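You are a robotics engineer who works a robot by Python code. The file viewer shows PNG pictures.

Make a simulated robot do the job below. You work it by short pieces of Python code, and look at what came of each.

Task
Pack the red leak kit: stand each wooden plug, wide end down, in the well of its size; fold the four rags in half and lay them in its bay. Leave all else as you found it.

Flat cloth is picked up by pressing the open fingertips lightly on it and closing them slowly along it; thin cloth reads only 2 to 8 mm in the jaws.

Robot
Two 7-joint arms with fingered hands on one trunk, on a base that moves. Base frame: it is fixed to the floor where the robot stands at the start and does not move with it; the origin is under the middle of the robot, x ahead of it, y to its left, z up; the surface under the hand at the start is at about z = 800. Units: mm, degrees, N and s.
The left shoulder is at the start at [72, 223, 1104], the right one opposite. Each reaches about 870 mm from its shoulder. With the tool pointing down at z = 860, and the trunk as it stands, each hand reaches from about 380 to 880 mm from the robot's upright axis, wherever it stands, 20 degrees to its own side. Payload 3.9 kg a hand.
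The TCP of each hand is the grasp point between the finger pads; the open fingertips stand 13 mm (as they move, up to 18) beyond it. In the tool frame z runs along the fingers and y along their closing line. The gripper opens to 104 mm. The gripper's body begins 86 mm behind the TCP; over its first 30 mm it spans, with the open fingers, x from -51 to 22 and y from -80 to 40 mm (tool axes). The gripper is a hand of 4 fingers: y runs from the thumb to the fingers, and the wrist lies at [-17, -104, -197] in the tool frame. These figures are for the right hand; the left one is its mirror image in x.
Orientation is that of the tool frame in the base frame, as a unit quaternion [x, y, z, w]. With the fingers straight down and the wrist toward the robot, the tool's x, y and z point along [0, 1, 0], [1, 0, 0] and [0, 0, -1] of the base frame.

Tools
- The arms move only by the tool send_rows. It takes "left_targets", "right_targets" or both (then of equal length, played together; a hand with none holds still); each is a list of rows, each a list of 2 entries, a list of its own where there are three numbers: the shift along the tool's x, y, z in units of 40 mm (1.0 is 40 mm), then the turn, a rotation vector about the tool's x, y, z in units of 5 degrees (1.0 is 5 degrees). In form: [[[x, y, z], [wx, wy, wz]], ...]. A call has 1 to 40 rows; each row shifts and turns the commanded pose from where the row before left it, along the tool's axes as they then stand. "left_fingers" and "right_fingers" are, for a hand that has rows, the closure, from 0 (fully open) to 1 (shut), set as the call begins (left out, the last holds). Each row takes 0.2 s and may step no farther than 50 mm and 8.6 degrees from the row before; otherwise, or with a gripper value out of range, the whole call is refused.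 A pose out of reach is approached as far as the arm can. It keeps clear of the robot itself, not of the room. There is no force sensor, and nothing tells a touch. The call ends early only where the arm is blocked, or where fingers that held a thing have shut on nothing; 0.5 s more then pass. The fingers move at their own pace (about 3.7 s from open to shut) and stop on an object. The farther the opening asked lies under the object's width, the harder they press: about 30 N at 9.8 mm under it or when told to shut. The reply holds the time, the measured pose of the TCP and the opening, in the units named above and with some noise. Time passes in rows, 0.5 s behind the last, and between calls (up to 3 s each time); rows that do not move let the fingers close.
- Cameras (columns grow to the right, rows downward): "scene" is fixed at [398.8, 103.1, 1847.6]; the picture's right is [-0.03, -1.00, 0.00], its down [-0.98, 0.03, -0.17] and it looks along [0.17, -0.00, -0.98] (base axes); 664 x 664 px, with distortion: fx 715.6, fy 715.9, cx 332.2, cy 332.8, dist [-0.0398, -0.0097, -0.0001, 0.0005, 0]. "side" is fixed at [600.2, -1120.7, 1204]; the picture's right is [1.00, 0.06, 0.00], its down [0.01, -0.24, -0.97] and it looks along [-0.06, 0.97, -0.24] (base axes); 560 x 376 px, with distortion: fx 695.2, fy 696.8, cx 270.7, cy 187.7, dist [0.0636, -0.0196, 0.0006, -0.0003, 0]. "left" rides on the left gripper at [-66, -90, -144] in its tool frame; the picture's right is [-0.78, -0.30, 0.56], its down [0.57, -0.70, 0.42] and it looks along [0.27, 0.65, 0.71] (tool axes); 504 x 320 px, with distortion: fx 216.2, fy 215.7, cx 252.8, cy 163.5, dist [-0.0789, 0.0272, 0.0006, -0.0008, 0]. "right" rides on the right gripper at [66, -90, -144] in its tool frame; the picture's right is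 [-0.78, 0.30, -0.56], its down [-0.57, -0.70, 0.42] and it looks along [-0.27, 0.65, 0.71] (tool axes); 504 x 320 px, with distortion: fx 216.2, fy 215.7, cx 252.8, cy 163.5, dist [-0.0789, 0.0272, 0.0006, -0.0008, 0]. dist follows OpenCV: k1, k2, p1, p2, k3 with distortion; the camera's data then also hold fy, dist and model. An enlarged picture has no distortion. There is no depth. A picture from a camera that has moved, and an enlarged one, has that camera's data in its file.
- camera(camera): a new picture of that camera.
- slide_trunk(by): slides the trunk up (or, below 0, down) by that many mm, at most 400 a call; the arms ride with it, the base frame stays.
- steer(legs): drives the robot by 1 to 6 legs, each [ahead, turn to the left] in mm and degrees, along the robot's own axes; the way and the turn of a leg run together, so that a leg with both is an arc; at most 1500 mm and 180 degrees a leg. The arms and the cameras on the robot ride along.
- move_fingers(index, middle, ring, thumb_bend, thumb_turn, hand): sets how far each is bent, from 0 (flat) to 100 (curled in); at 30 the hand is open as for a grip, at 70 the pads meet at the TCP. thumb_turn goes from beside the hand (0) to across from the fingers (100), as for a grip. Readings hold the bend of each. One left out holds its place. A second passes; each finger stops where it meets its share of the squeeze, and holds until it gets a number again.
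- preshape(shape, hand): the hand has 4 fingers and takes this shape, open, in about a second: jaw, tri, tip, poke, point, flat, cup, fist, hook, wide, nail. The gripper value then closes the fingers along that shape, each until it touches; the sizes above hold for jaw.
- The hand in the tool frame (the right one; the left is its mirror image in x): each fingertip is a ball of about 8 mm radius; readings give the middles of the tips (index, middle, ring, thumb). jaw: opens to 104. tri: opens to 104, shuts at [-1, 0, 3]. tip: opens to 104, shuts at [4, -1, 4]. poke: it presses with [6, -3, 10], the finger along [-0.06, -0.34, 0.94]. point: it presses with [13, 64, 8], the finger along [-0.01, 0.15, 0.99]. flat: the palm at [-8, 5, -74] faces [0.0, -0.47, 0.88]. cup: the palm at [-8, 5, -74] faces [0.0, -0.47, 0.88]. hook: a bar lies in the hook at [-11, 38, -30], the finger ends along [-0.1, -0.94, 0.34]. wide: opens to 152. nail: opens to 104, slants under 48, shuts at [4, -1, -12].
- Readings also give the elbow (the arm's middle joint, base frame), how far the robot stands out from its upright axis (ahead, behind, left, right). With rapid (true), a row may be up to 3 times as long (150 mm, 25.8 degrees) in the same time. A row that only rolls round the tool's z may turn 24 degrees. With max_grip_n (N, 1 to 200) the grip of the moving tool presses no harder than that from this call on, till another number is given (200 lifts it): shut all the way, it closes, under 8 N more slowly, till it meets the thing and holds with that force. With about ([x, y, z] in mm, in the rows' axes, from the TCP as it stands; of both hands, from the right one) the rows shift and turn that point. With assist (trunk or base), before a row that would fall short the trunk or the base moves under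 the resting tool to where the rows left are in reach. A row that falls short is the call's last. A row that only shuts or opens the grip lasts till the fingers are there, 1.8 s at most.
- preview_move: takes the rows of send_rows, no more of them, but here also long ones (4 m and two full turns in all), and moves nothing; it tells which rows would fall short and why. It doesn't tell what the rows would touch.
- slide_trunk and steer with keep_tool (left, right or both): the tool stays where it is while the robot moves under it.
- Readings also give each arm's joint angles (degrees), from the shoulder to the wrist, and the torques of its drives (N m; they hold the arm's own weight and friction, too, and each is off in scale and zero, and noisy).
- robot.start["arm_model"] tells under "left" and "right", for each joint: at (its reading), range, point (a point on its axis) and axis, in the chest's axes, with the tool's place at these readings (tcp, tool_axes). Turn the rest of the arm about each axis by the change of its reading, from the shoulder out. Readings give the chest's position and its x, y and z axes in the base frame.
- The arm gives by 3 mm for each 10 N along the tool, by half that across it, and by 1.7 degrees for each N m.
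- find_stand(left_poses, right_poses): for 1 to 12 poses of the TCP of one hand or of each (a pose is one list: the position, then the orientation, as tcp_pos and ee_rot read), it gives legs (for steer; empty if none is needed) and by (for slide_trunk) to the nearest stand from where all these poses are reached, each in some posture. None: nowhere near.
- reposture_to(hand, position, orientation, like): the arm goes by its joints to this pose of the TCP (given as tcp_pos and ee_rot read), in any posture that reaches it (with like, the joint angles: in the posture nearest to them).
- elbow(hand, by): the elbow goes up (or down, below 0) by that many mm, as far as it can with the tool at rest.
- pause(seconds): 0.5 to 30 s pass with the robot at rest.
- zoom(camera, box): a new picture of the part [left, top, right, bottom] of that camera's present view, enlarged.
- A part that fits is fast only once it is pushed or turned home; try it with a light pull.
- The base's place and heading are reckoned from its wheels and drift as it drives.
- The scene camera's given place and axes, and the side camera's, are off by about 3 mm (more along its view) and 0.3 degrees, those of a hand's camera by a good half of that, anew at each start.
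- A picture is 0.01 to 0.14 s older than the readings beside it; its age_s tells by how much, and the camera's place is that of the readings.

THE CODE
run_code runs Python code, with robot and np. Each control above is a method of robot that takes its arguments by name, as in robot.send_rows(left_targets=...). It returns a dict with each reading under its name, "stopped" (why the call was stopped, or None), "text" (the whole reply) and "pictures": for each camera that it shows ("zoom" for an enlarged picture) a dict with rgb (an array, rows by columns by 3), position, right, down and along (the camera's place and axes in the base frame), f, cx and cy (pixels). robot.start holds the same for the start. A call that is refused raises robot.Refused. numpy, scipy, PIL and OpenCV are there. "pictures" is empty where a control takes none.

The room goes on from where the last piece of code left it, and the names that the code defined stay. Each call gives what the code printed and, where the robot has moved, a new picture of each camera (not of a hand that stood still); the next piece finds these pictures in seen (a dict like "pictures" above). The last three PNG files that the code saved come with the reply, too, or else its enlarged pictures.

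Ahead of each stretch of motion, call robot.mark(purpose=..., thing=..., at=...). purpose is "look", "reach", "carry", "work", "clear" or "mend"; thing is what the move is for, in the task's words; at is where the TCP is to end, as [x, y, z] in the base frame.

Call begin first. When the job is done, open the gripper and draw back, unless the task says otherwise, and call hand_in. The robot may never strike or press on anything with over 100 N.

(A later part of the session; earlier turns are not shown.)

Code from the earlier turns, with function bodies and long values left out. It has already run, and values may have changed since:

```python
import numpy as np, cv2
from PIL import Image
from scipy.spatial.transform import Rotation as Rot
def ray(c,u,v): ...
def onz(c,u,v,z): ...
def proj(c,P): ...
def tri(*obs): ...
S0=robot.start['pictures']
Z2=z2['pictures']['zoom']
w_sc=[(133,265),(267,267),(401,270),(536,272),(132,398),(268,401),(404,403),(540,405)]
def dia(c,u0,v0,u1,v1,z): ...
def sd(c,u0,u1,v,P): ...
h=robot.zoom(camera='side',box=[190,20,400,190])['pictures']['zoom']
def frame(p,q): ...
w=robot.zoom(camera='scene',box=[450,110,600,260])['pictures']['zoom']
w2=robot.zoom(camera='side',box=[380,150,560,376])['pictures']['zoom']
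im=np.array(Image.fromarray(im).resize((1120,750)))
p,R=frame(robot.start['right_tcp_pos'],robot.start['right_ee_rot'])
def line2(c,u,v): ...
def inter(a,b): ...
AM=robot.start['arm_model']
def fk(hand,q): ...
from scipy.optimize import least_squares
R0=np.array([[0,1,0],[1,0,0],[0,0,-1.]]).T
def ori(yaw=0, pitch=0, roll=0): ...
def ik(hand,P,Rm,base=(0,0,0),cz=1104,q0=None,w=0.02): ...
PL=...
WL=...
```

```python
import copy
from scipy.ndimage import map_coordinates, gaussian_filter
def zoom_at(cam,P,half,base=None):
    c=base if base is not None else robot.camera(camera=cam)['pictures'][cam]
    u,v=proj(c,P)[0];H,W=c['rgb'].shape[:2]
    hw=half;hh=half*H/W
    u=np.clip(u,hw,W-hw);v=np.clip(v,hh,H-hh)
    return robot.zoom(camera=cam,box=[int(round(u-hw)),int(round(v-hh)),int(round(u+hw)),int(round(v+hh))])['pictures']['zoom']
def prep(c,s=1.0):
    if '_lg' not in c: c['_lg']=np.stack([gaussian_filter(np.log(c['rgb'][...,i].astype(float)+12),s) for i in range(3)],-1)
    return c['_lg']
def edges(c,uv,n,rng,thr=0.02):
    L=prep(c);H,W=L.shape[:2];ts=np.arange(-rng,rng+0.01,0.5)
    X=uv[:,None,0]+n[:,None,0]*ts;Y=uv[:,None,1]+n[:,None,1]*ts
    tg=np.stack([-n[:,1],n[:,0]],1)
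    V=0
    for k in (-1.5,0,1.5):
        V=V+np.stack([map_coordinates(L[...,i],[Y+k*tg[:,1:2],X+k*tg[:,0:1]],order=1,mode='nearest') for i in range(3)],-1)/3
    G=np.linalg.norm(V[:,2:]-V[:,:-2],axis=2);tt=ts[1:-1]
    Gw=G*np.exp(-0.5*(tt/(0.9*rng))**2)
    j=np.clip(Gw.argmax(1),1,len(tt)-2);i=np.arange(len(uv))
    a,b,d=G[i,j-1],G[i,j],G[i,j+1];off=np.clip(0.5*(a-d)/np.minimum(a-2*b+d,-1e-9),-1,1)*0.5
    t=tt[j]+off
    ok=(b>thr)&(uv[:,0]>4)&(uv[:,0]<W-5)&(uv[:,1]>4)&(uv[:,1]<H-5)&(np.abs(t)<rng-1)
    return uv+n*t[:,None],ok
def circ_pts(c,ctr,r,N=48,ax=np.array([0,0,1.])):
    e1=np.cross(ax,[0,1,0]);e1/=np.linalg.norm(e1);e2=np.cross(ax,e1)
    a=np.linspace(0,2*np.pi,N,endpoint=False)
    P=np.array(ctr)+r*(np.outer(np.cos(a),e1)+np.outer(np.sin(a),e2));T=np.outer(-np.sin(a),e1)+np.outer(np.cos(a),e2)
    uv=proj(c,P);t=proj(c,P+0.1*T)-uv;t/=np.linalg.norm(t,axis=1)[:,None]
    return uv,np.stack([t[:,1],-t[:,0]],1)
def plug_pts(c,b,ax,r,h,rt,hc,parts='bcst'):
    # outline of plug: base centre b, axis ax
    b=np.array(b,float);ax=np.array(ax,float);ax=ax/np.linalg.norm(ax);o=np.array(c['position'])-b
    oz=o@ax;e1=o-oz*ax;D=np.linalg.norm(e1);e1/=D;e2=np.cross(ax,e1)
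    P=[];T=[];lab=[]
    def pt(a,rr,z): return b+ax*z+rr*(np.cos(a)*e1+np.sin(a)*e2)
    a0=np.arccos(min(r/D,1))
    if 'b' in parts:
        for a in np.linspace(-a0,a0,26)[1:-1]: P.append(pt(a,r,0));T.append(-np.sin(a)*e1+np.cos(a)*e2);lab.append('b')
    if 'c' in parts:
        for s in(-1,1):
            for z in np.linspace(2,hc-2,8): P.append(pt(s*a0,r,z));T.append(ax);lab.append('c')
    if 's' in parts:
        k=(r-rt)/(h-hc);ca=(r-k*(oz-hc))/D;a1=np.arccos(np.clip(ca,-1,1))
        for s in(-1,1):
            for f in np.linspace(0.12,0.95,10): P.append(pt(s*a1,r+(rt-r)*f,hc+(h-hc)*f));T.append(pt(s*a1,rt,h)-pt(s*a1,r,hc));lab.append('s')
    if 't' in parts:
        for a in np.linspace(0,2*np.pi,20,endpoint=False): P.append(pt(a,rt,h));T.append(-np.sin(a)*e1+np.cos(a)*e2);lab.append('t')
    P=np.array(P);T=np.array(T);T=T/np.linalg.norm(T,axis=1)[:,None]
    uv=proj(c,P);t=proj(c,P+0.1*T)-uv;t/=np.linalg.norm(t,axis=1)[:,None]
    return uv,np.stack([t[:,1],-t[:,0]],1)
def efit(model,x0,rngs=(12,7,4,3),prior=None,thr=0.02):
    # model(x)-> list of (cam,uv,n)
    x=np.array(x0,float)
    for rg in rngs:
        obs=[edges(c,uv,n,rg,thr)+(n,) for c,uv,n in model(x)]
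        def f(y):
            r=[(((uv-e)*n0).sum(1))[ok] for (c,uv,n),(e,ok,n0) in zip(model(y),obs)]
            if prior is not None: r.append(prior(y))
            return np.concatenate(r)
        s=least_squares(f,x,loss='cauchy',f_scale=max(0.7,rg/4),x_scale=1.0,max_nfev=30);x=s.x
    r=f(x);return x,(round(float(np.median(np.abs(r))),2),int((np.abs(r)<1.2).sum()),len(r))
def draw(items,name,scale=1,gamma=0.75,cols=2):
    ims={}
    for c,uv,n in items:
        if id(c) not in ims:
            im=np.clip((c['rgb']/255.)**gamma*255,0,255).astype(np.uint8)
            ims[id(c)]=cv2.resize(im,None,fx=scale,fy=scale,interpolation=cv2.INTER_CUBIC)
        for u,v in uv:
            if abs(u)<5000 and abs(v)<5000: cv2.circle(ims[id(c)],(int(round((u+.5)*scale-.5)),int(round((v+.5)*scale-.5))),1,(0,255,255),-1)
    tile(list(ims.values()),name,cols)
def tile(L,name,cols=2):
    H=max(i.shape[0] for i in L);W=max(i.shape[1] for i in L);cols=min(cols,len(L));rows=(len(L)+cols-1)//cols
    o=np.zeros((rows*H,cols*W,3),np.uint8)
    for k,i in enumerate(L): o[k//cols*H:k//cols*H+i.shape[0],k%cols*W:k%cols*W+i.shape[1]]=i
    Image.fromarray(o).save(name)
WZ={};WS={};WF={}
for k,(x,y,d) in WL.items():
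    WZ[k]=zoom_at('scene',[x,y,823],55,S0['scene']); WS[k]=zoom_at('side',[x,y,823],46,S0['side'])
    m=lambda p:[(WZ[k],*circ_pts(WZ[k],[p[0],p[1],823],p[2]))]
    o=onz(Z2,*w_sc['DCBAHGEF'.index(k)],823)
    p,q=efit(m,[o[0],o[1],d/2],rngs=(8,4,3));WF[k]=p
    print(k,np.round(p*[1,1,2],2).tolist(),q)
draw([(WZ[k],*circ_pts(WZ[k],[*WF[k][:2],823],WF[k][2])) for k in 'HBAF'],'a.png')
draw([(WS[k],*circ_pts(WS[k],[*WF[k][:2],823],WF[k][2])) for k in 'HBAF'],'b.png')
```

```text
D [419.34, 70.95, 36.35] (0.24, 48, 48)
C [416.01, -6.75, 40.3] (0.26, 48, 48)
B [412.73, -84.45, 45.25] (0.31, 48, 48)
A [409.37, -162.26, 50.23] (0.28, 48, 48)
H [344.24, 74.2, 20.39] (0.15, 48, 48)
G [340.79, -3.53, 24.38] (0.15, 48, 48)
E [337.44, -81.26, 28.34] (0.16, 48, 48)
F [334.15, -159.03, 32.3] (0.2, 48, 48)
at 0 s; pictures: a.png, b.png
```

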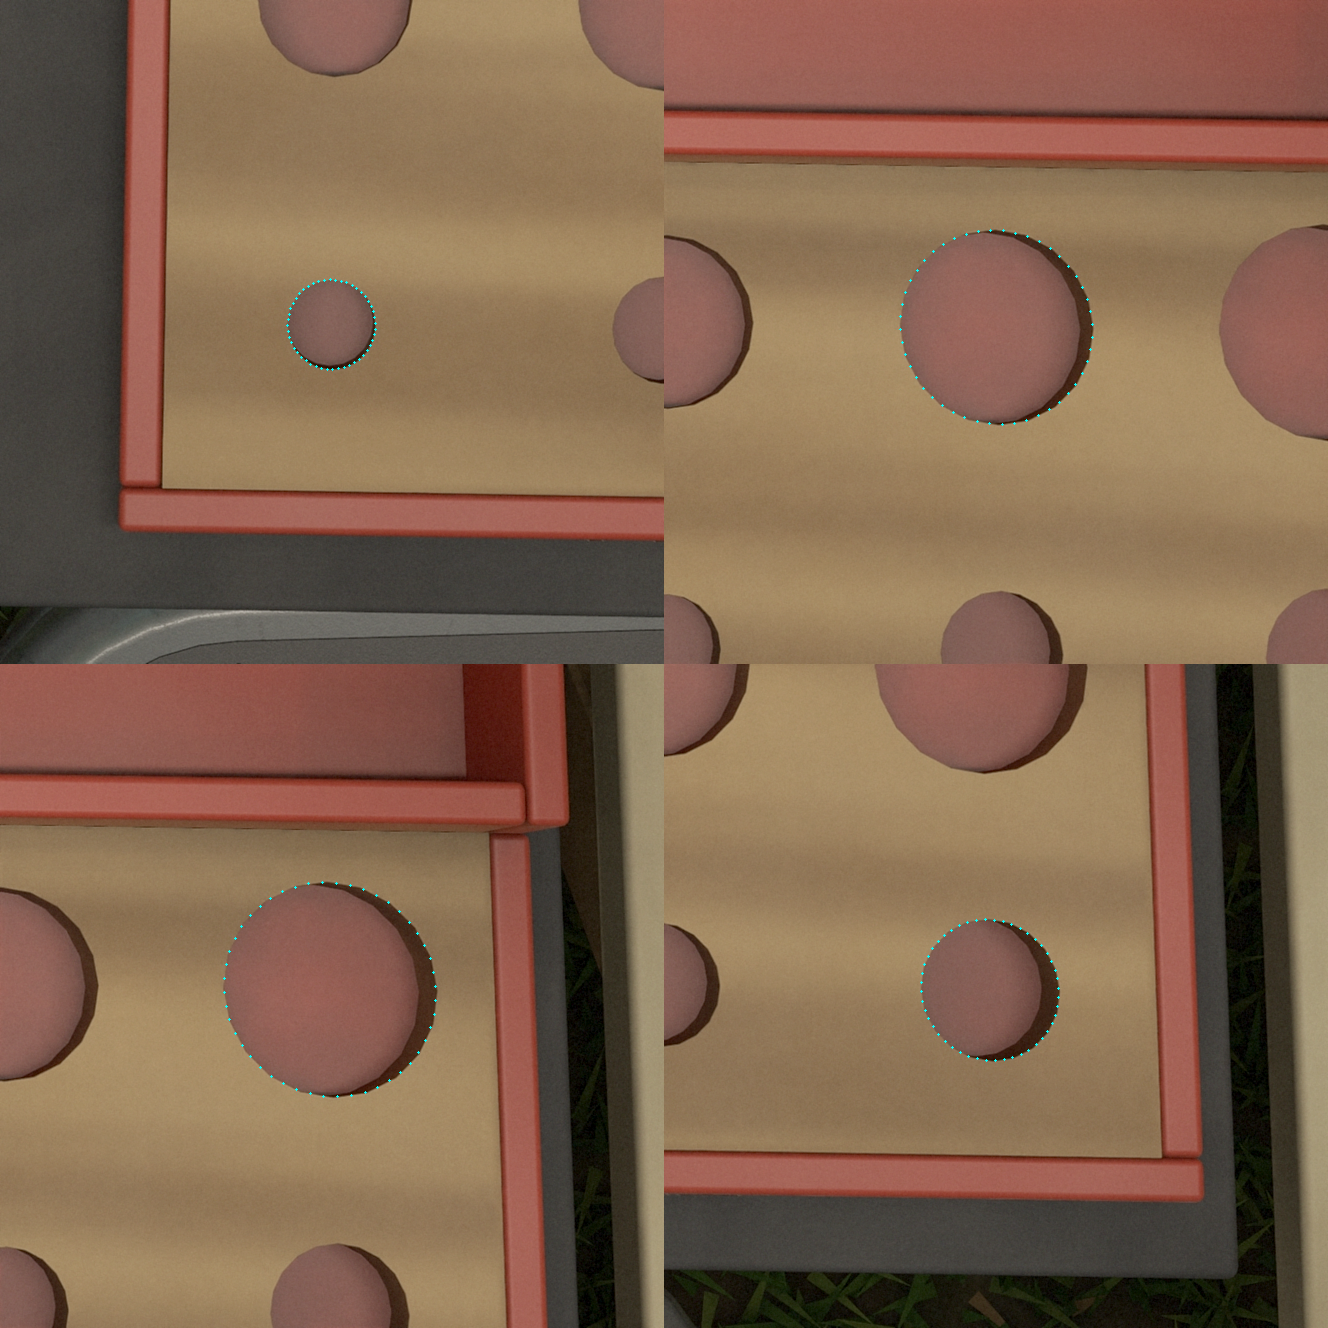

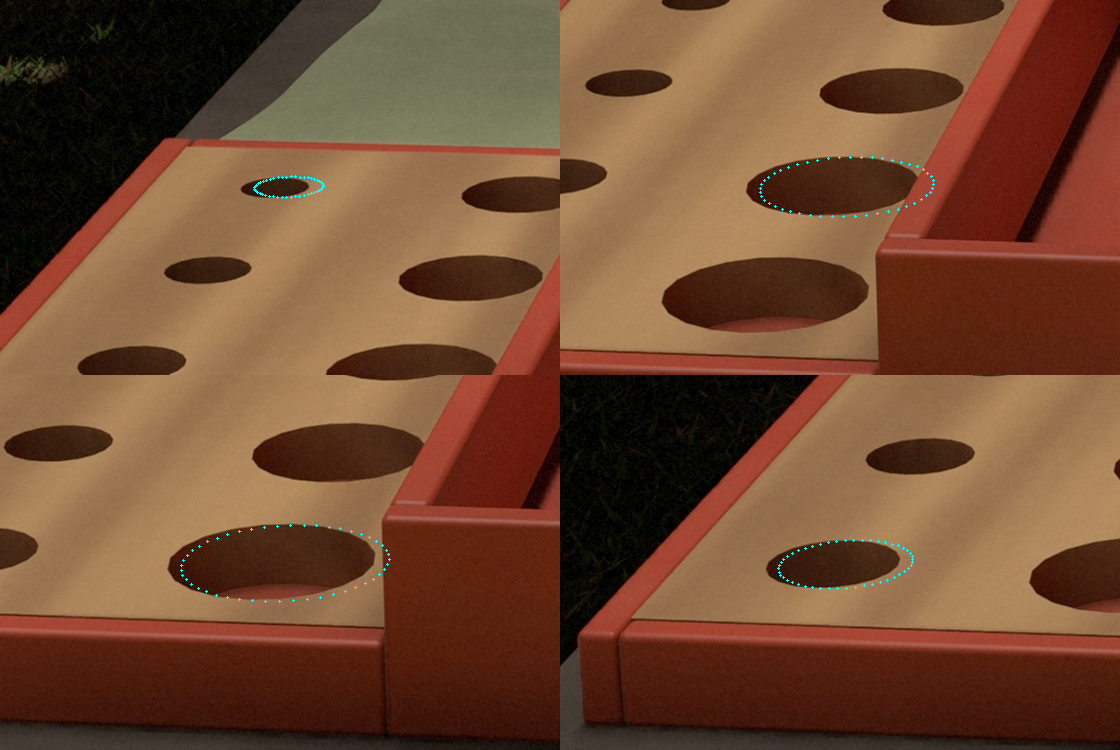

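```python
def adj(c,x,piv=None):
    # corrected copy of a camera: x=[tx,ty,tz, rx,ry,rz(deg)] rigid motion about pivot
    prep(c);d=dict(c);Rr=Rot.from_rotvec(np.radians(x[3:6])).as_matrix()
    piv=np.array(c['position'] if piv is None else piv,float)
    d['position']=piv+Rr@(np.array(c['position'])-piv)+np.array(x[:3])
    for k in('right','down','along'): d[k]=Rr@np.array(c[k])
    return d
PZ={};PS={}
for k,(x,y,zt,d) in PL.items():
    PZ[k]=zoom_at('scene',[x,y,840],55,S0['scene']); PS[k]=zoom_at('side',[x,y,840],56,S0['side'])
PIV=np.array([500,0,823.])
def mw(x): return [(lambda c:(c,*circ_pts(c,[*WF[k][:2],823],WF[k][2])))(adj(WS[k],x,PIV)) for k in 'HGEFDCA']
xs,q=efit(mw,[4,0,0,0,0,0],rngs=(8,4,3),prior=lambda y:np.r_[y[1]/2,y[3:]/0.2]);print(np.round(xs,2).tolist(),q)
PF={}
UP=np.array([0,0,1.])
for k,(x,y,zt,d) in PL.items():
    cs=adj(PS[k],xs,PIV)
    def m(p): 
        L=[(cs,*plug_pts(cs,[p[0],p[1],p[6]],UP,p[2],p[3],p[4],p[5]))]
        if k!='H': L.append((PZ[k],*plug_pts(PZ[k],[p[0],p[1],p[6]],UP,p[2],p[3],p[4],p[5])))
        else: L.append((PZ[k],*plug_pts(PZ[k],[p[0],p[1],p[6]],UP,p[2],p[3],p[4],p[5],'t')))
        return L
    hh=zt-800
    p,q=efit(m,[x+3.3,y,d/2,hh,d/4.1,0.4*hh,800],rngs=(8,5,3,3),prior=lambda p:np.r_[(p[5]-0.4*p[3])/2,(p[6]-800)]);PF[k]=p
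    print(k,np.round(p*[1,1,2,1,2,1,1],2).tolist(),q)
L=[]
for k in 'ACFH':
    p=PF[k];cs=adj(PS[k],xs,PIV);L.append((cs,*plug_pts(cs,[p[0],p[1],p[6]],UP,*p[2:6])))
draw(L,'a.png')
draw([(PZ[k],*plug_pts(PZ[k],[*PF[k][:2],PF[k][6]],UP,*PF[k][2:6])) for k in 'ACFH'],'b.png')
```

```text
[4.91, -5.45, 1.46, 0.0, 0.15, -0.17] (0.46, 336, 340)
A [720.08, 82.29, 48.2, 91.53, 23.66, 27.08, 800.61] (0.39, 124, 140)
B [743.85, 1.47, 43.34, 87.05, 21.27, 27.37, 800.61] (0.39, 144, 156)
C [823.26, 23.74, 38.27, 82.84, 19.16, 27.42, 800.42] (0.42, 131, 145)
D [815.82, 102.39, 34.2, 80.26, 16.99, 27.75, 799.31] (0.32, 112, 120)
E [771.85, -184.69, 26.17, 71.88, 13.07, 27.23, 800.6] (0.38, 135, 149)
F [624.34, 427.55, 29.96, 76.56, 15.12, 29.04, 799.19] (0.32, 144, 156)
G [534.84, 423.73, 22.05, 71.18, 11.5, 27.88, 797.57] (0.37, 127, 143)
H [364.47, 439.5, 17.76, 67.76, 8.02, 32.52, 798.28] (0.31, 72, 85)
at 0 s; pictures: a.png, b.png
```

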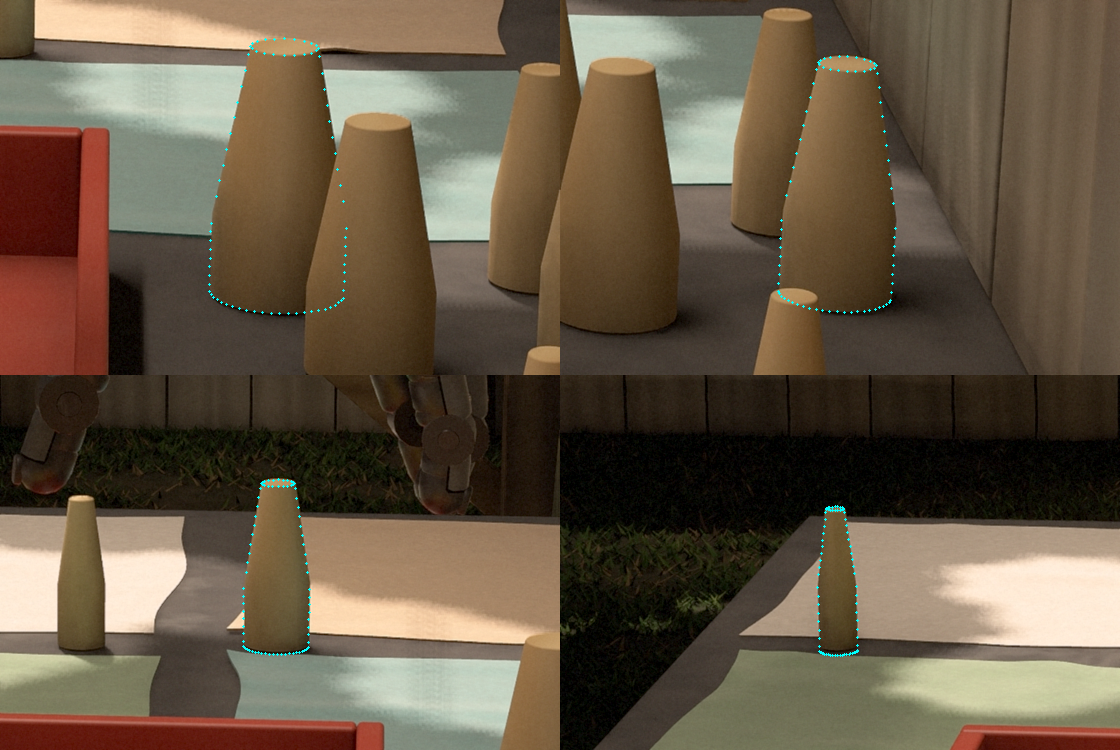

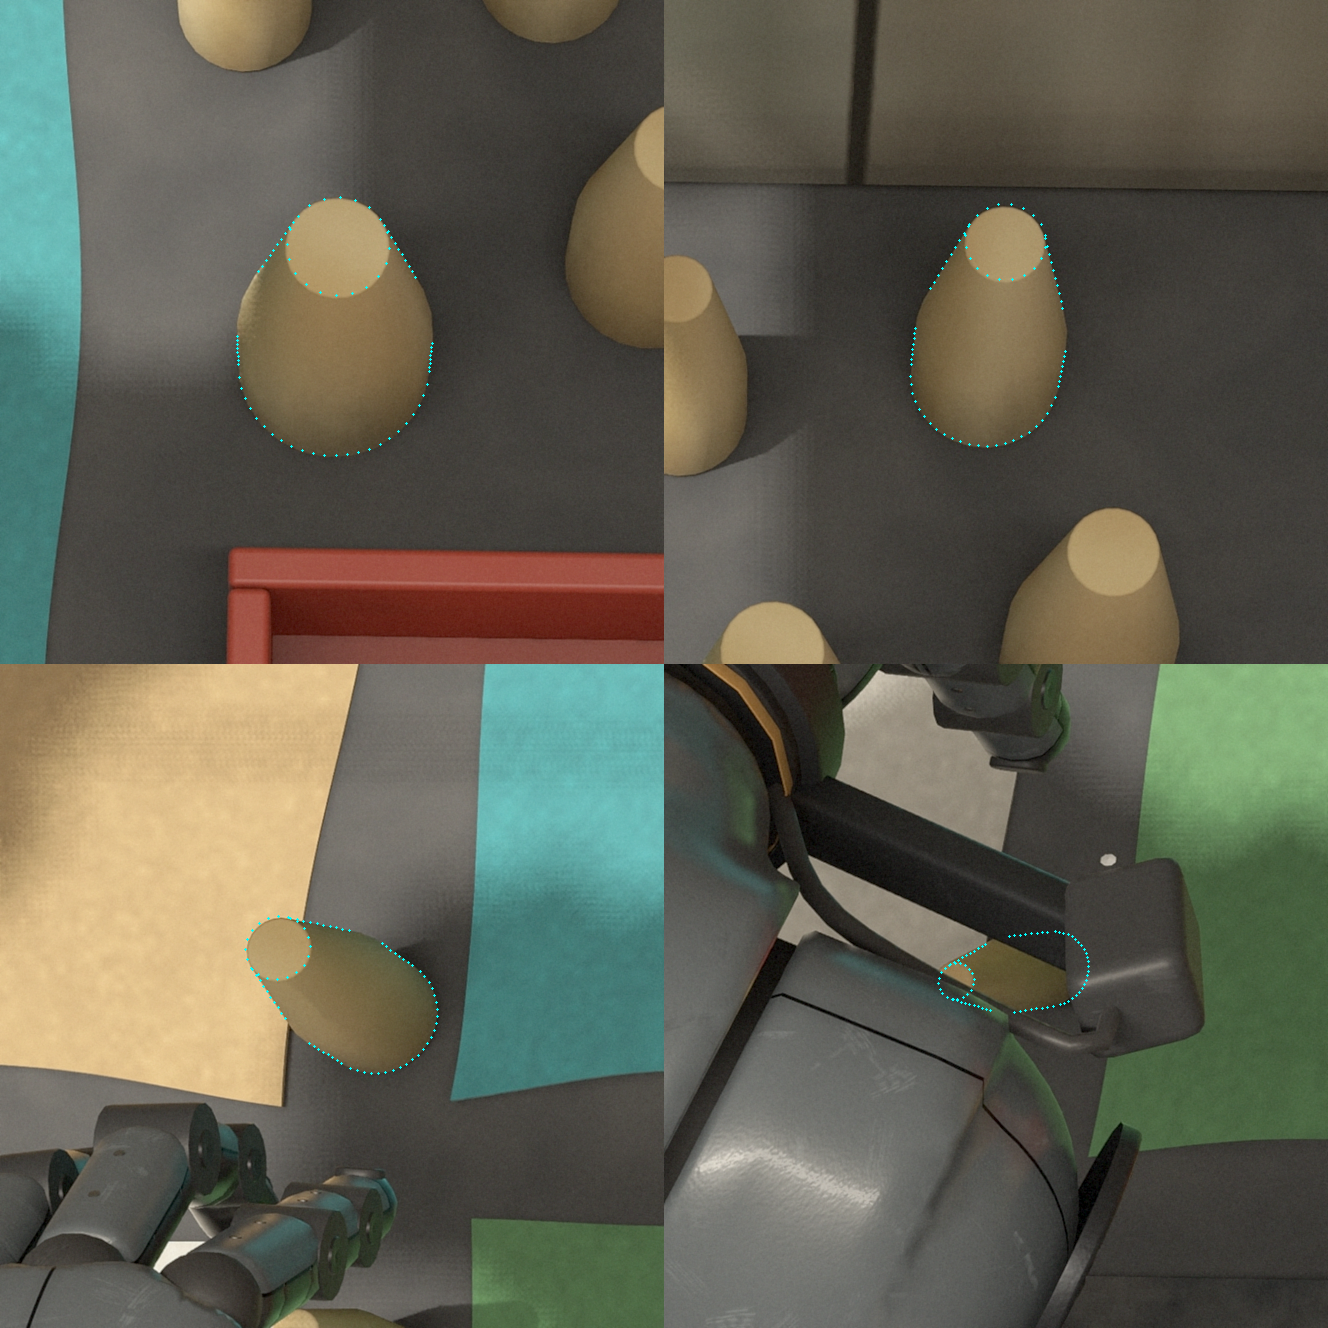

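```python
DIA=dict(H=18,G=22,E=26,F=30,D=34,C=38,B=43,A=48)
def dims(k): d=DIA[k];return (d/2+0.08,50.5+0.85*d,d/4,27.6)
ks=list('ABCDEFGH')
def mall(x):
    L=mw(x[:6])
    for i,k in enumerate(ks):
        b=[x[7+2*i],x[8+2*i],x[6]];cs=adj(PS[k],x[:6],PIV)
        L.append((cs,*plug_pts(cs,b,UP,*dims(k))))
        L.append((PZ[k],*plug_pts(PZ[k],b,UP,*dims(k),'bcst' if k!='H' else 'st')))
    return L
x0=np.r_[xs,800.3,np.concatenate([PF[k][:2] for k in ks])]
xa,q=efit(mall,x0,rngs=(6,4,3),prior=lambda y:np.r_[y[1]/2,y[3:6]/0.2]);print(np.round(xa[:7],2).tolist(),q)
XS=xa[:6];ZT=xa[6];PP={k:np.array([xa[7+2*i],xa[8+2*i],ZT]) for i,k in enumerate(ks)};print(PP)
WP={k:np.array([*WF[k][:2],823.]) for k in WF}
# hand cameras at start
hr=robot.zoom(camera='right',box=[95,45,245,170])['pictures']['zoom']
hl=robot.zoom(camera='left',box=[220,160,340,250])['pictures']['zoom']
def mh(c,kk): return lambda x:[(lambda cc:(cc,*plug_pts(cc,PP[k],UP,*dims(k))))(adj(c,np.r_[x,0,0,0])) for k in kk]
xr,q=efit(mh(hr,'ABCD'),[0,0,0],rngs=(14,8,4,3));print('right',xr,q)
xl,q=efit(mh(hl,'FG'),[0,0,0],rngs=(14,8,4,3),prior=lambda y:y/3);print('left',xl,q)
a=adj(hr,np.r_[xr,0,0,0]);b=adj(hl,np.r_[xl,0,0,0])
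draw([(a,*plug_pts(a,PP[k],UP,*dims(k))) for k in 'ABCD']+[(b,*plug_pts(b,PP[k],UP,*dims(k))) for k in 'FG'],'a.png')

from scipy.spatial.transform import Slerp
CMD={h:frame(robot.start[h+'_tcp_pos'],robot.start[h+'_ee_rot']) for h in('left','right')}
LAST=robot.start
def dense(p0,R0_,wps):
    P=[np.array(p0,float)]+[np.array(w[0],float) for w in wps];Rs=[R0_]
    for w in wps: Rs.append(Rs[-1] if w[1] is None else w[1])
    B=[0]+[w[2] if len(w)>2 else 40 for w in wps]
    seg=[max(np.linalg.norm(P[i+1]-P[i]),5.5*np.degrees(Rot.from_matrix(Rs[i].T@Rs[i+1]).magnitude()),1e-3) for i in range(len(wps))]
    S=np.r_[0,np.cumsum(seg)];s=np.linspace(0,S[-1],max(int(S[-1]),20))
    lin=lambda t:np.stack([np.interp(t,S,[p[j] for p in P]) for j in range(3)],-1)
    X=lin(s)
    for i in range(1,len(P)-1):
        b=min(B[i],seg[i-1]/2,seg[i]/2)
        if b<=0: continue
        m=np.abs(s-S[i])<b;t=((s[m]-S[i]+b)/(2*b))[:,None]
        X[m]=(1-t)**2*lin(S[i]-b)+2*t*(1-t)*P[i]+t**2*lin(S[i]+b)
    return s,X,Slerp(S,Rot.from_matrix(np.array(Rs)))
def nrows(L,v,acc):
    T=L/v+v/acc if L>v*v/acc else 2*np.sqrt(L/acc)
    return max(1,int(np.ceil(T/0.2)))
def profile(L,n,v,acc):
    T=n*0.2;ta=min(T/2,max(v/acc,0.2));vv=L/(T-ta);t=np.arange(1,n+1)*0.2
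    return np.clip(np.where(t<ta,0.5*vv*t*t/ta,np.where(t<T-ta,vv*(t-ta/2),L-0.5*vv*(T-t)**2/ta)),0,L)
def plan(left=None,right=None,v=200,acc=450,n=None,start=None):
    D={h:dense(*(start or CMD)[h],w) for h,w in(('left',left),('right',right)) if w}
    N=max([nrows(d[0][-1],v,acc) for d in D.values()]+[n or 1]);out={}
    for h,(s,X,sl) in D.items():
        si=profile(s[-1],N,v,acc)
        out[h]=[(np.array([np.interp(t,s,X[:,j]) for j in range(3)]),sl(min(t,sl.times[-1])).as_matrix()) for t in si]
    return out
def torows(h,poses):
    p,R=CMD[h];rows=[]
    for p1,R1 in poses:
        rows.append([(R.T@(p1-p)/40).tolist(),(np.degrees(Rot.from_matrix(R.T@R1).as_rotvec())/5).tolist()]);p,R=p1,R1
    return rows
def show(r,hands=('left','right')):
    for h in hands:
        p,R=frame(r[h+'_tcp_pos'],r[h+'_ee_rot'])
        print(h,'tcp',p,'err',p-CMD[h][0],'rot',np.round(np.degrees(Rot.from_matrix(R@CMD[h][1].T).as_rotvec()),1),'gap',r[h+'_finger_gap'],'q',np.round(r[h+'_joint angles']).astype(int).tolist(),'elb',np.round(r[h+'_elbow']).astype(int).tolist())
    print('t',r['t'],'chest',r['chest position'],'stopped',r['stopped'])
def send(pl,lf=None,rf=None,quiet=False,**kw):
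    global LAST
    N=len(next(iter(pl.values())))
    for i in range(0,N,40):
        a={h+'_targets':torows(h,ps[i:i+40]) for h,ps in pl.items()}
        if lf is not None:a['left_fingers']=lf
        if rf is not None:a['right_fingers']=rf
        r=robot.send_rows(**a,**kw);LAST=r
        for h,ps in pl.items(): CMD[h]=ps[i:i+40][-1]
        bad=r['stopped'] or any(np.linalg.norm(np.array(r[h+'_tcp_pos'])-CMD[h][0])>8 for h in pl)
        if bad: print(r['text']);show(r,pl.keys());raise RuntimeError('move fell short')
    if not quiet: show(r,pl.keys())
    return r
def go(left=None,right=None,lf=None,rf=None,v=200,acc=450,n=None,**kw): return send(plan(left,right,v,acc,n),lf,rf,**kw)
def prev(left=None,right=None,dz=0,off=(0,0,0)):
    a={}
    N=max(len(w) for w in(left,right) if w)
    for h,w in(('left',left),('right',right)):
        if w:
            ps=[];R=CMD[h][1]
            for x in w:
                R=R if x[1] is None else x[1];ps.append((np.array(x[0],float)-[0,0,dz]-np.array(off),R))
            ps+=[ps[-1]]*(N-len(ps));a[h+'_targets']=torows(h,ps)
    print(robot.preview_move(**a)['text'])
prev(left=[([364,440,920],ori(-30)),([364,440,848],None),([364,440,920],None),([344,74,920],ori(-45)),([344,74,855],None)])
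prev(left=[([364,440,920],ori(-30)),([364,440,848],None),([364,440,920],None),([344,74,920],ori(-45)),([344,74,855],None)],dz=120)
prev(right=[([772,-185,920],ori(0)),([772,-185,855],None),([772,-185,960],None),([337,-81,960],ori(0)),([337,-81,860],None)],dz=120)
```

```text
[4.56, -3.91, 0.92, 0.02, 0.15, -0.17, 800.54] (0.39, 1369, 1468)
{'A': array([719.9,  82.3, 800.5]), 'B': array([743.5,   1.6, 800.5]), 'C': array([822.8,  23.8, 800.5]), 'D': array([815.3, 102.4, 800.5]), 'E': array([ 771.4, -184.4,  800.5]), 'F': array([624.1, 427.3, 800.5]), 'G': array([534.5, 422.9, 800.5]), 'H': array([364.4, 440. , 800.5])}
right [3.2 2.  8.1] (0.26, 289, 296)
left [4.4 2.4 3.3] (0.42, 150, 159)
left hand would fall short: row 4, 5 (row 4: joint 1, 4 at its end (1 is at the shoulder); short by 283.0 mm and 11.0 degrees; another posture of the arm reaches the last pose; with assist the robot looks for a place from which the rows are in reach)
left fingertips at the last pose, as now bent (base frame): [[377.0, 24.0, 852.0], [394.0, 39.0, 851.0], [411.0, 56.0, 855.0], [301.0, 117.0, 854.0]]
left hand would fall short: row 4, 5 (row 4: the arm would meet the robot's body; short by 235.0 mm and 9.0 degrees; another posture of the arm reaches the last pose; with assist the robot looks for a place from which the rows are in reach)
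left fingertips at the last pose, as now bent (base frame): [[377.0, 24.0, 732.0], [394.0, 40.0, 731.0], [411.0, 57.0, 735.0], [301.0, 117.0, 734.0]]
every row is in reach
right fingertips at the last pose, as now bent (base frame): [[396.0, -69.0, 737.0], [397.0, -92.0, 736.0], [396.0, -116.0, 740.0], [277.0, -81.0, 739.0]]
at 0 s; pictures: scene, side, a.png
```

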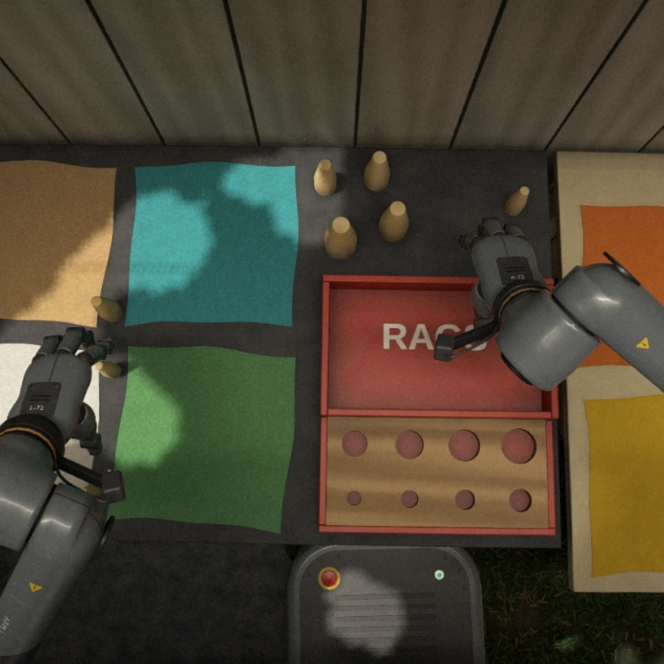

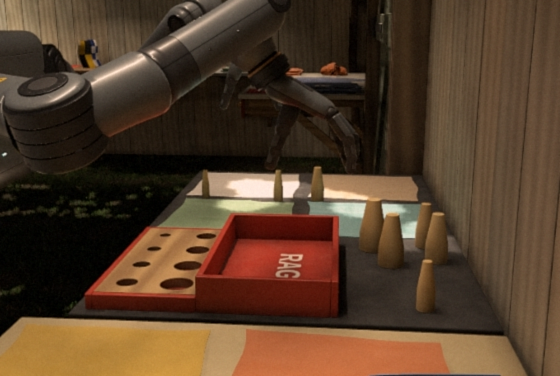

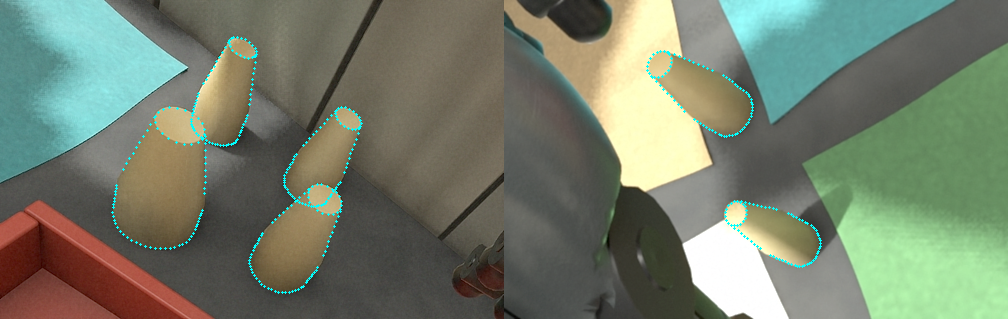

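```python
def prevt(left=None,right=None,dz=0,off=(0,0,0)):
    a={}
    N=max(len(w) for w in(left,right) if w)
    for h,w in(('left',left),('right',right)):
        if w:
            ps=[];R=CMD[h][1]
            for x in w:
                R=R if x[1] is None else x[1];ps.append((np.array(x[0],float)-[0,0,dz]-np.array(off),R))
            ps+=[ps[-1]]*(N-len(ps));a[h+'_targets']=torows(h,ps)
    t=robot.preview_move(**a)['text']
    return ' | '.join(l[:150] for l in t.split('\n') if 'fingertips' not in l)
for dz in (0,100,180,250):
  for y0,y1 in ((0,0),(-30,-45),(-45,-70),(0,-30)):
    print(dz,y0,y1,prevt(left=[([364,440,900],ori(y0)),([364,440,845],None),([364,440,890],None),([440,280,900],ori((y0+y1)/2)),([344,74,890],ori(y1)),([344,74,850],None),([341,-4,855],None),([334,-159,860],None)],dz=dz))
```

```text
0 0 0 left hand would fall short: row 5, 6, 7, 8 (row 5: the arm would meet the robot's body; short by 198.0 mm and 0.0 degrees; another posture of the arm 
0 -30 -45 left hand would fall short: row 5, 6, 7, 8 (row 5: joint 4, 6 at its end (1 is at the shoulder); short by 183.0 mm and 5.0 degrees; another posture of
0 -45 -70 left hand would fall short: row 5, 6, 7, 8 (row 5: joint 2, 4, 5 at its end (1 is at the shoulder); short by 54.0 mm and 2.0 degrees; another posture 
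0 0 -30 left hand would fall short: row 5, 6, 7, 8 (row 5: joint 4, 6 at its end (1 is at the shoulder); short by 205.0 mm and 14.0 degrees; another posture o
100 0 0 left hand would fall short: row 5, 6, 7, 8 (row 5: the arm would meet the robot's body; short by 75.0 mm and 0.0 degrees; another posture of the arm r
100 -30 -45 left hand would fall short: row 5 (row 5: the arm would meet the robot's body; short by 82.0 mm and 3.0 degrees; another posture of the arm reaches th
100 -45 -70 every row is in reach
100 0 -30 left hand would fall short: row 5, 6, 7, 8 (row 5: the arm would meet the robot's body; short by 112.0 mm and 7.0 degrees; another posture of the arm 
180 0 0 every row is in reach
180 -30 -45 every row is in reach
180 -45 -70 every row is in reach
180 0 -30 every row is in reach
250 0 0 every row is in reach
250 -30 -45 every row is in reach
250 -45 -70 every row is in reach
250 0 -30 every row is in reach
at 0 s; pictures: scene, side
```

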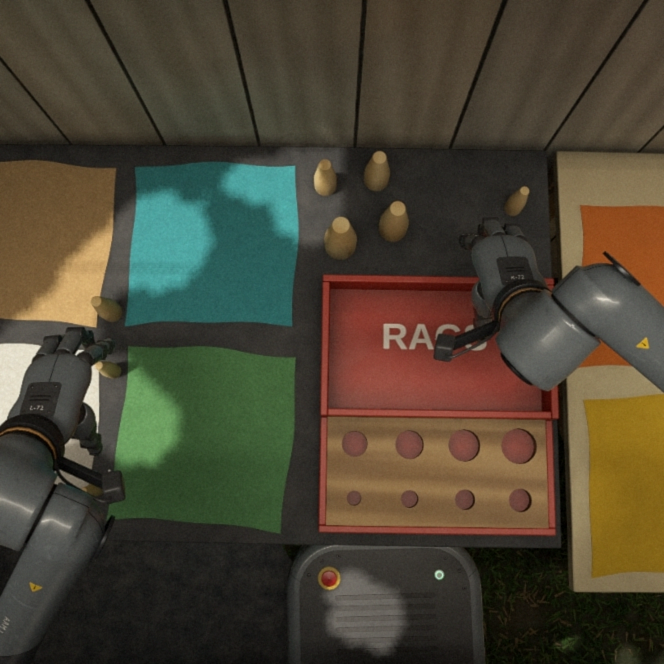

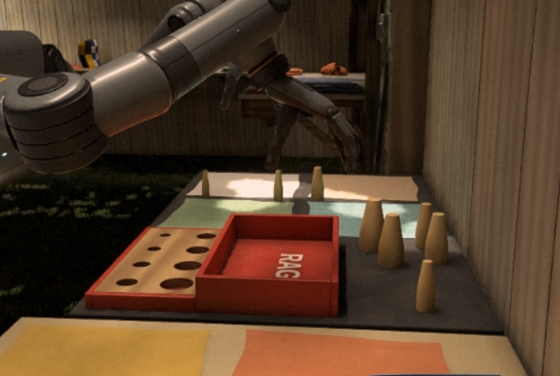

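```python
def seq(k,y0,y1,pit=0,hi=950):
    z=ZT+dims(k)[1]-18;P=PP[k]-[4,2,0];W=WP[k]-[4,2,0]
    return [([P[0],P[1],z+60],ori(y0,pit)),([P[0],P[1],z-4],None),([P[0],P[1],hi],None),([W[0]+40,W[1],hi],ori(y1,pit)),([W[0],W[1],z+30],None),([W[0],W[1],z],None)]
for dz in (180,140):
  for k,y0,y1 in(('E',0,0),('E',10,20),('B',10,10),('A',10,10),('A',0,0)):
    print(dz,'R',k,y0,y1,prevt(right=seq(k,y0,y1),dz=dz))
  for k,y0,y1 in(('H',-20,-35),('G',-20,-35),('F',-20,-45)):
    print(dz,'L',k,y0,y1,prevt(left=seq(k,y0,y1,hi=900),dz=dz))
for dz in (180,100,40,0):
  for k,y0,y1,pit in(('D',-10,-45,0),('D',-10,-45,12),('C',-10,-45,12),('C',-10,-20,12)):
    print(dz,'L',k,y0,y1,pit,prevt(left=seq(k,y0,y1,pit),dz=dz))
```

```text
180 R E 0 0 every row is in reach
180 R E 10 20 right hand would fall short: row 1, 2, 3 (row 1: joint 7 at its end (1 is at the shoulder); short by 17.0 mm and 1.0 degrees; another posture of the a
180 R B 10 10 every row is in reach
180 R A 10 10 every row is in reach
180 R A 0 0 right hand would fall short: row 2 (row 2: the arm is stretched; short by 7.0 mm and 0.0 degrees; another posture of the arm reaches the last pose; wi
180 L H -20 -35 every row is in reach
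180 L G -20 -35 every row is in reach
180 L F -20 -45 every row is in reach
140 R E 0 0 every row is in reach
140 R E 10 20 right hand would fall short: row 1, 2, 3 (row 1: joint 7 at its end (1 is at the shoulder); short by 7.0 mm and 0.0 degrees; another posture of the ar
140 R B 10 10 every row is in reach
140 R A 10 10 every row is in reach
140 R A 0 0 every row is in reach
140 L H -20 -35 every row is in reach
140 L G -20 -35 every row is in reach
140 L F -20 -45 every row is in reach
180 L D -10 -45 0 left hand would fall short: row 1, 2, 3 (row 1: the arm is stretched; short by 12.0 mm and 0.0 degrees; another posture of the arm reaches the last po
180 L D -10 -45 12 left hand would fall short: row 2 (row 2: the arm is stretched; short by 15.0 mm and 0.0 degrees; another posture of the arm reaches the last pose; wi
180 L C -10 -45 12 left hand would fall short: row 1, 2, 3 (row 1: the arm is stretched; short by 5.0 mm and 0.0 degrees; another posture of the arm reaches the last pos
180 L C -10 -20 12 left hand would fall short: row 1, 2, 3 (row 1: the arm is stretched; short by 5.0 mm and 0.0 degrees; another posture of the arm reaches the last pos
100 L D -10 -45 0 left hand would fall short: row 2 (row 2: the arm is stretched; short by 11.0 mm and 0.0 degrees; another posture of the arm reaches the last pose; wi
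100 L D -10 -45 12 every row is in reach
100 L C -10 -45 12 every row is in reach
100 L C -10 -20 12 every row is in reach
40 L D -10 -45 0 every row is in reach
40 L D -10 -45 12 every row is in reach
40 L C -10 -45 12 every row is in reach
40 L C -10 -20 12 every row is in reach
0 L D -10 -45 0 every row is in reach
0 L D -10 -45 12 left hand would fall short: row 5, 6 (row 5: the arm would meet the robot's body; short by 35.0 mm and 0.0 degrees; another posture of the arm reaches
0 L C -10 -45 12 every row is in reach
0 L C -10 -20 12 every row is in reach
at 0 s; pictures: scene, side
```

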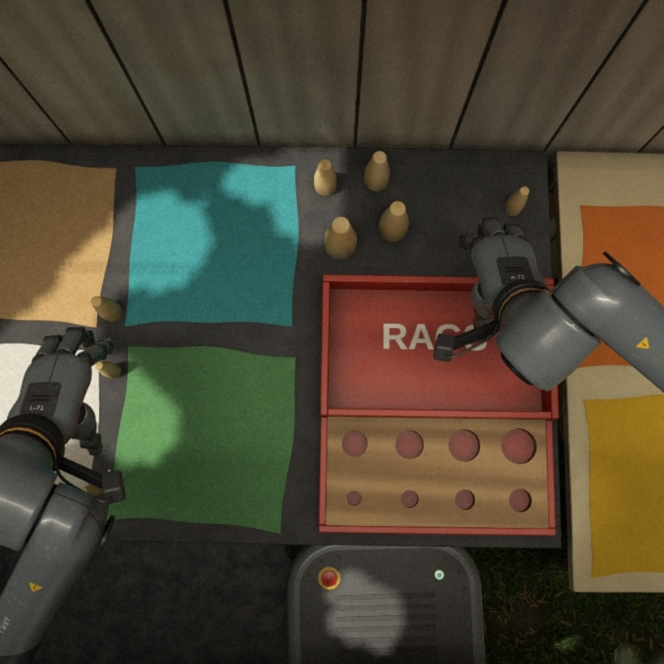

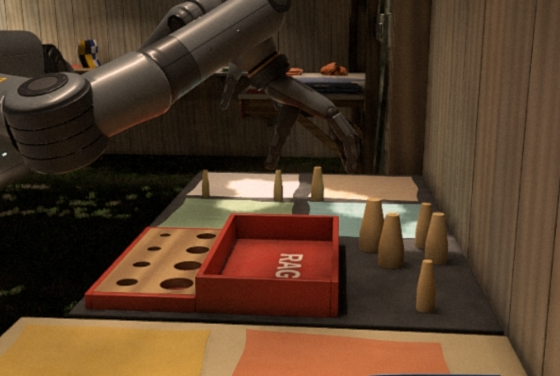

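```python
OFF={'left':np.array([4.4,2.4,3.3]),'right':np.array([3.2,2,6.])}   # world = told + OFF
k='H';top=ZT+dims(k)[1]
tgt=np.r_[PP[k][:2],top+24]-OFF['left']
robot.mark(purpose='reach',thing='wooden plug (18 mm)',at=tgt.round().tolist())
r=robot.slide_trunk(by=150,keep_tool='both');show(r)
r=robot.preshape(shape='tri',hand='left');print(r['left_fingertips'],r['left_bend'])
for h_ in CMD: CMD[h_]=frame(r[h_+'_tcp_pos'],r[h_+'_ee_rot'])
r=go(left=[(tgt+[0,0,30],ori(-20),30),(tgt,None)],lf=0.62,v=150,n=10)
print(r['left_fingertips'],r['left_bend'],r['pictures'].keys())
```

```text
left tcp [ 478.4  373.6 1019.6] err [ 0.3  0.2 -0.5] rot [ 0.2 -0.  -0. ] gap 103.6 q [-11, 58, 10, 132, 48, -76, 28] elb [53, 471, 1103]
right tcp [601.4 -82.3 984.4] err [-0.8  0.3 -1.4] rot [0.1 0.1 0.2] gap 103.7 q [57, 50, -52, 97, -136, 75, -125] elb [311, -387, 1182]
t 2.7 chest [0.2, -0.1, 1253.0] stopped None
[[-11.7, 59.0, 3.0], [11.2, 60.8, 3.7], [29.6, -6.4, -49.4], [0.1, -60.4, 1.5]] [30.0, 30.0, 92.0, 30.0, 98.0]
left tcp [359.  437.6 886.5] err [-1.  -0.  -0.5] rot [-0.2  0.3  0. ] gap 37.6 q [-39, 46, 21, 128, 64, -57, -20] elb [-78, 425, 1100]
t 6.1 chest [0.1, -0.1, 1252.9] stopped None
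[[-9.1, 26.2, 4.1], [11.0, 27.8, 3.1], [29.9, -7.5, -54.2], [-0.1, -28.0, 3.4]] [55.0, 55.0, 95.0, 56.0, 100.0] dict_keys([])
at 6 s; pictures: scene, left, side
```

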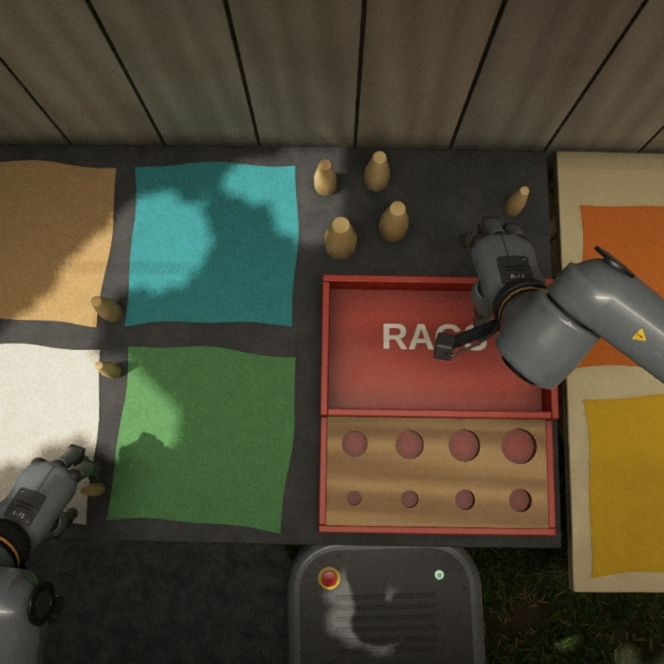

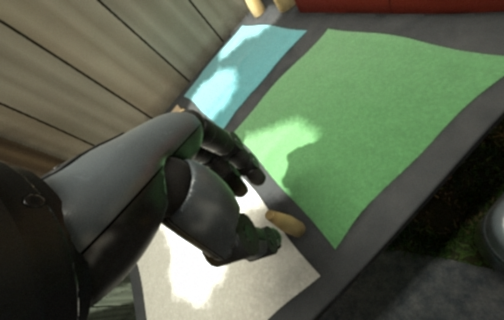

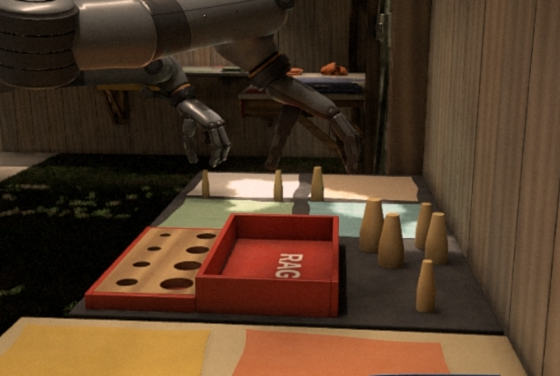

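```python
def tips_w(h,r=None):
    r=r or LAST;p,R=frame(r[h+'_tcp_pos'],r[h+'_ee_rot']);return p+np.array(r[h+'_fingertips'])@R.T
def ball(c,P,rad=8):
    d=np.array(c['position'])-P;d/=np.linalg.norm(d);return circ_pts(c,P,rad,20,d)
def handzoom(h,P,half=50):
    return zoom_at(h,P,half,seen[h] if h in seen else None)
def locate(h,k,half=55,name='a.png'):
    global HZ,SZ
    HZ=zoom_at(h,PP[k]-OFF[h]+[0,0,45],half)
    m=lambda x:[(lambda cc:(cc,*plug_pts(cc,PP[k],UP,*dims(k))))(adj(HZ,np.r_[x,0,0,0]))]
    o0=OFF[h].copy()
    x,q=efit(m,o0,rngs=(16,9,5,3),prior=lambda y:(y-o0)/2);print('offset',x,q,'plug told',PP[k]-x)
    SZ=adj(zoom_at('side',PP[k]+[0,0,75],50,S0['side']),XS,PIV)
    it=m(x);cc=it[0][0]
    T=tips_w(h)+x
    it+=[(cc,*ball(cc,T[i])) for i in(0,1,3)]+[(SZ,*ball(SZ,T[i])) for i in(0,1,3)]+[(SZ,*plug_pts(SZ,PP[k],UP,*dims(k)))]
    draw(it,name,scale=2,gamma=0.6,cols=1)
    return x
x=locate('left','H')
```

```text
offset [5.1 1.2 4.7] (0.42, 79, 81) plug told [359.3 438.8 795.8]
at 6 s; pictures: a.png
```

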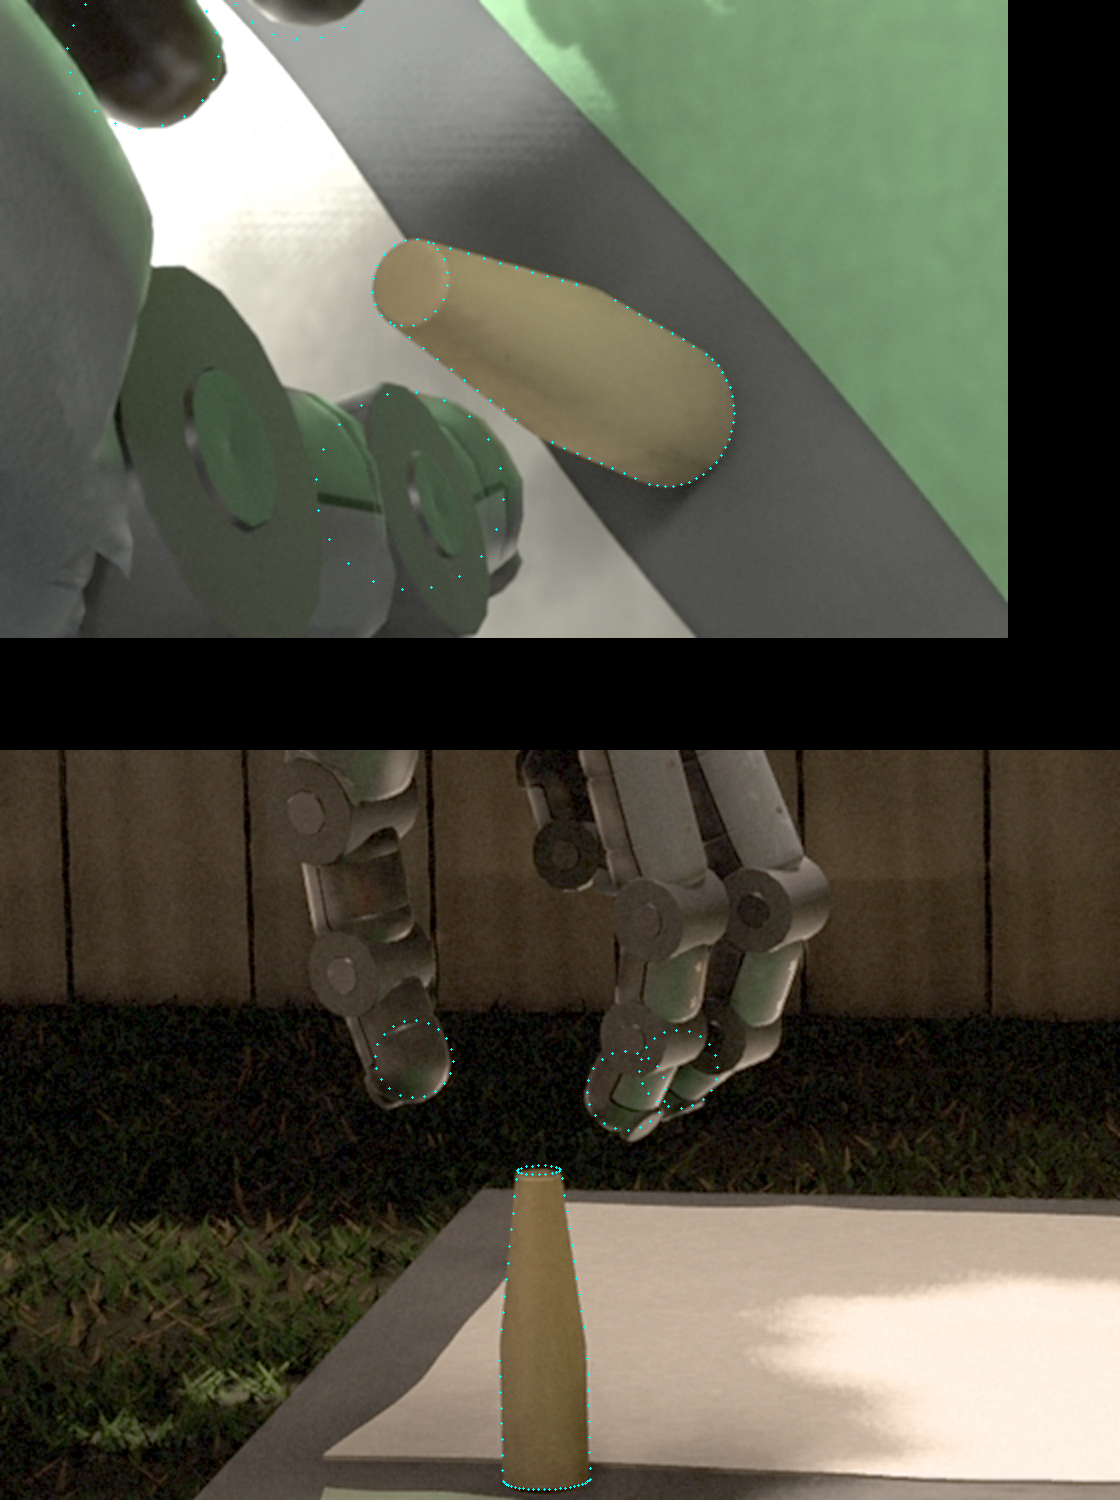

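```python
OFF['left']=x
def grasp_pose(h,k,R,depth=18):
    sx=1.2 if h=='left' else -1.2
    rg=DIA[k]/2-(DIA[k]/4)*(dims(k)[1]-depth-4-27.6)/(dims(k)[1]-27.6)
    sy=((rg+8)-np.sqrt((rg+8)**2-9.5**2))/2
    return np.r_[PP[k][:2],ZT+dims(k)[1]-depth-4]-OFF[h]-R@np.array([sx,sy,4])
def hold(h,c,n=1,**kw):
    pl={h:[CMD[h]]*n}
    return send(pl,**{('lf' if h=='left' else 'rf'):c},**kw)
g=grasp_pose('left','H',CMD['left'][1]);print(g)
robot.mark(purpose='reach',thing='wooden plug (18 mm)',at=g.round().tolist())
go(left=[(g,None)],v=90)
r=hold('left',1.0,max_grip_n=8);print(r['left_fingertips'],r['left_bend'])
```

```text
[357.3 438.2 843.6]
left tcp [356.4 438.1 843.7] err [-0.9 -0.1  0.1] rot [-0.1  0.2  0. ] gap 37.6 q [-38, 44, 16, 123, 62, -53, -23] elb [-77, 417, 1089]
t 7.4 chest [0.4, 0.0, 1252.9] stopped None
left tcp [356.4 438.2 843.6] err [-0.9 -0.  -0. ] rot [-0.1  0.2  0. ] gap 7.2 q [-38, 44, 16, 123, 62, -53, -23] elb [-76, 418, 1089]
t 9.5 chest [0.2, -0.1, 1252.9] stopped None
[[-7.8, 9.2, 3.7], [10.4, 13.3, 4.0], [30.2, -6.5, -59.1], [0.5, -10.8, 2.4]] [70.0, 66.0, 99.0, 68.0, 100.0]
at 9 s; pictures: scene, left, side
```

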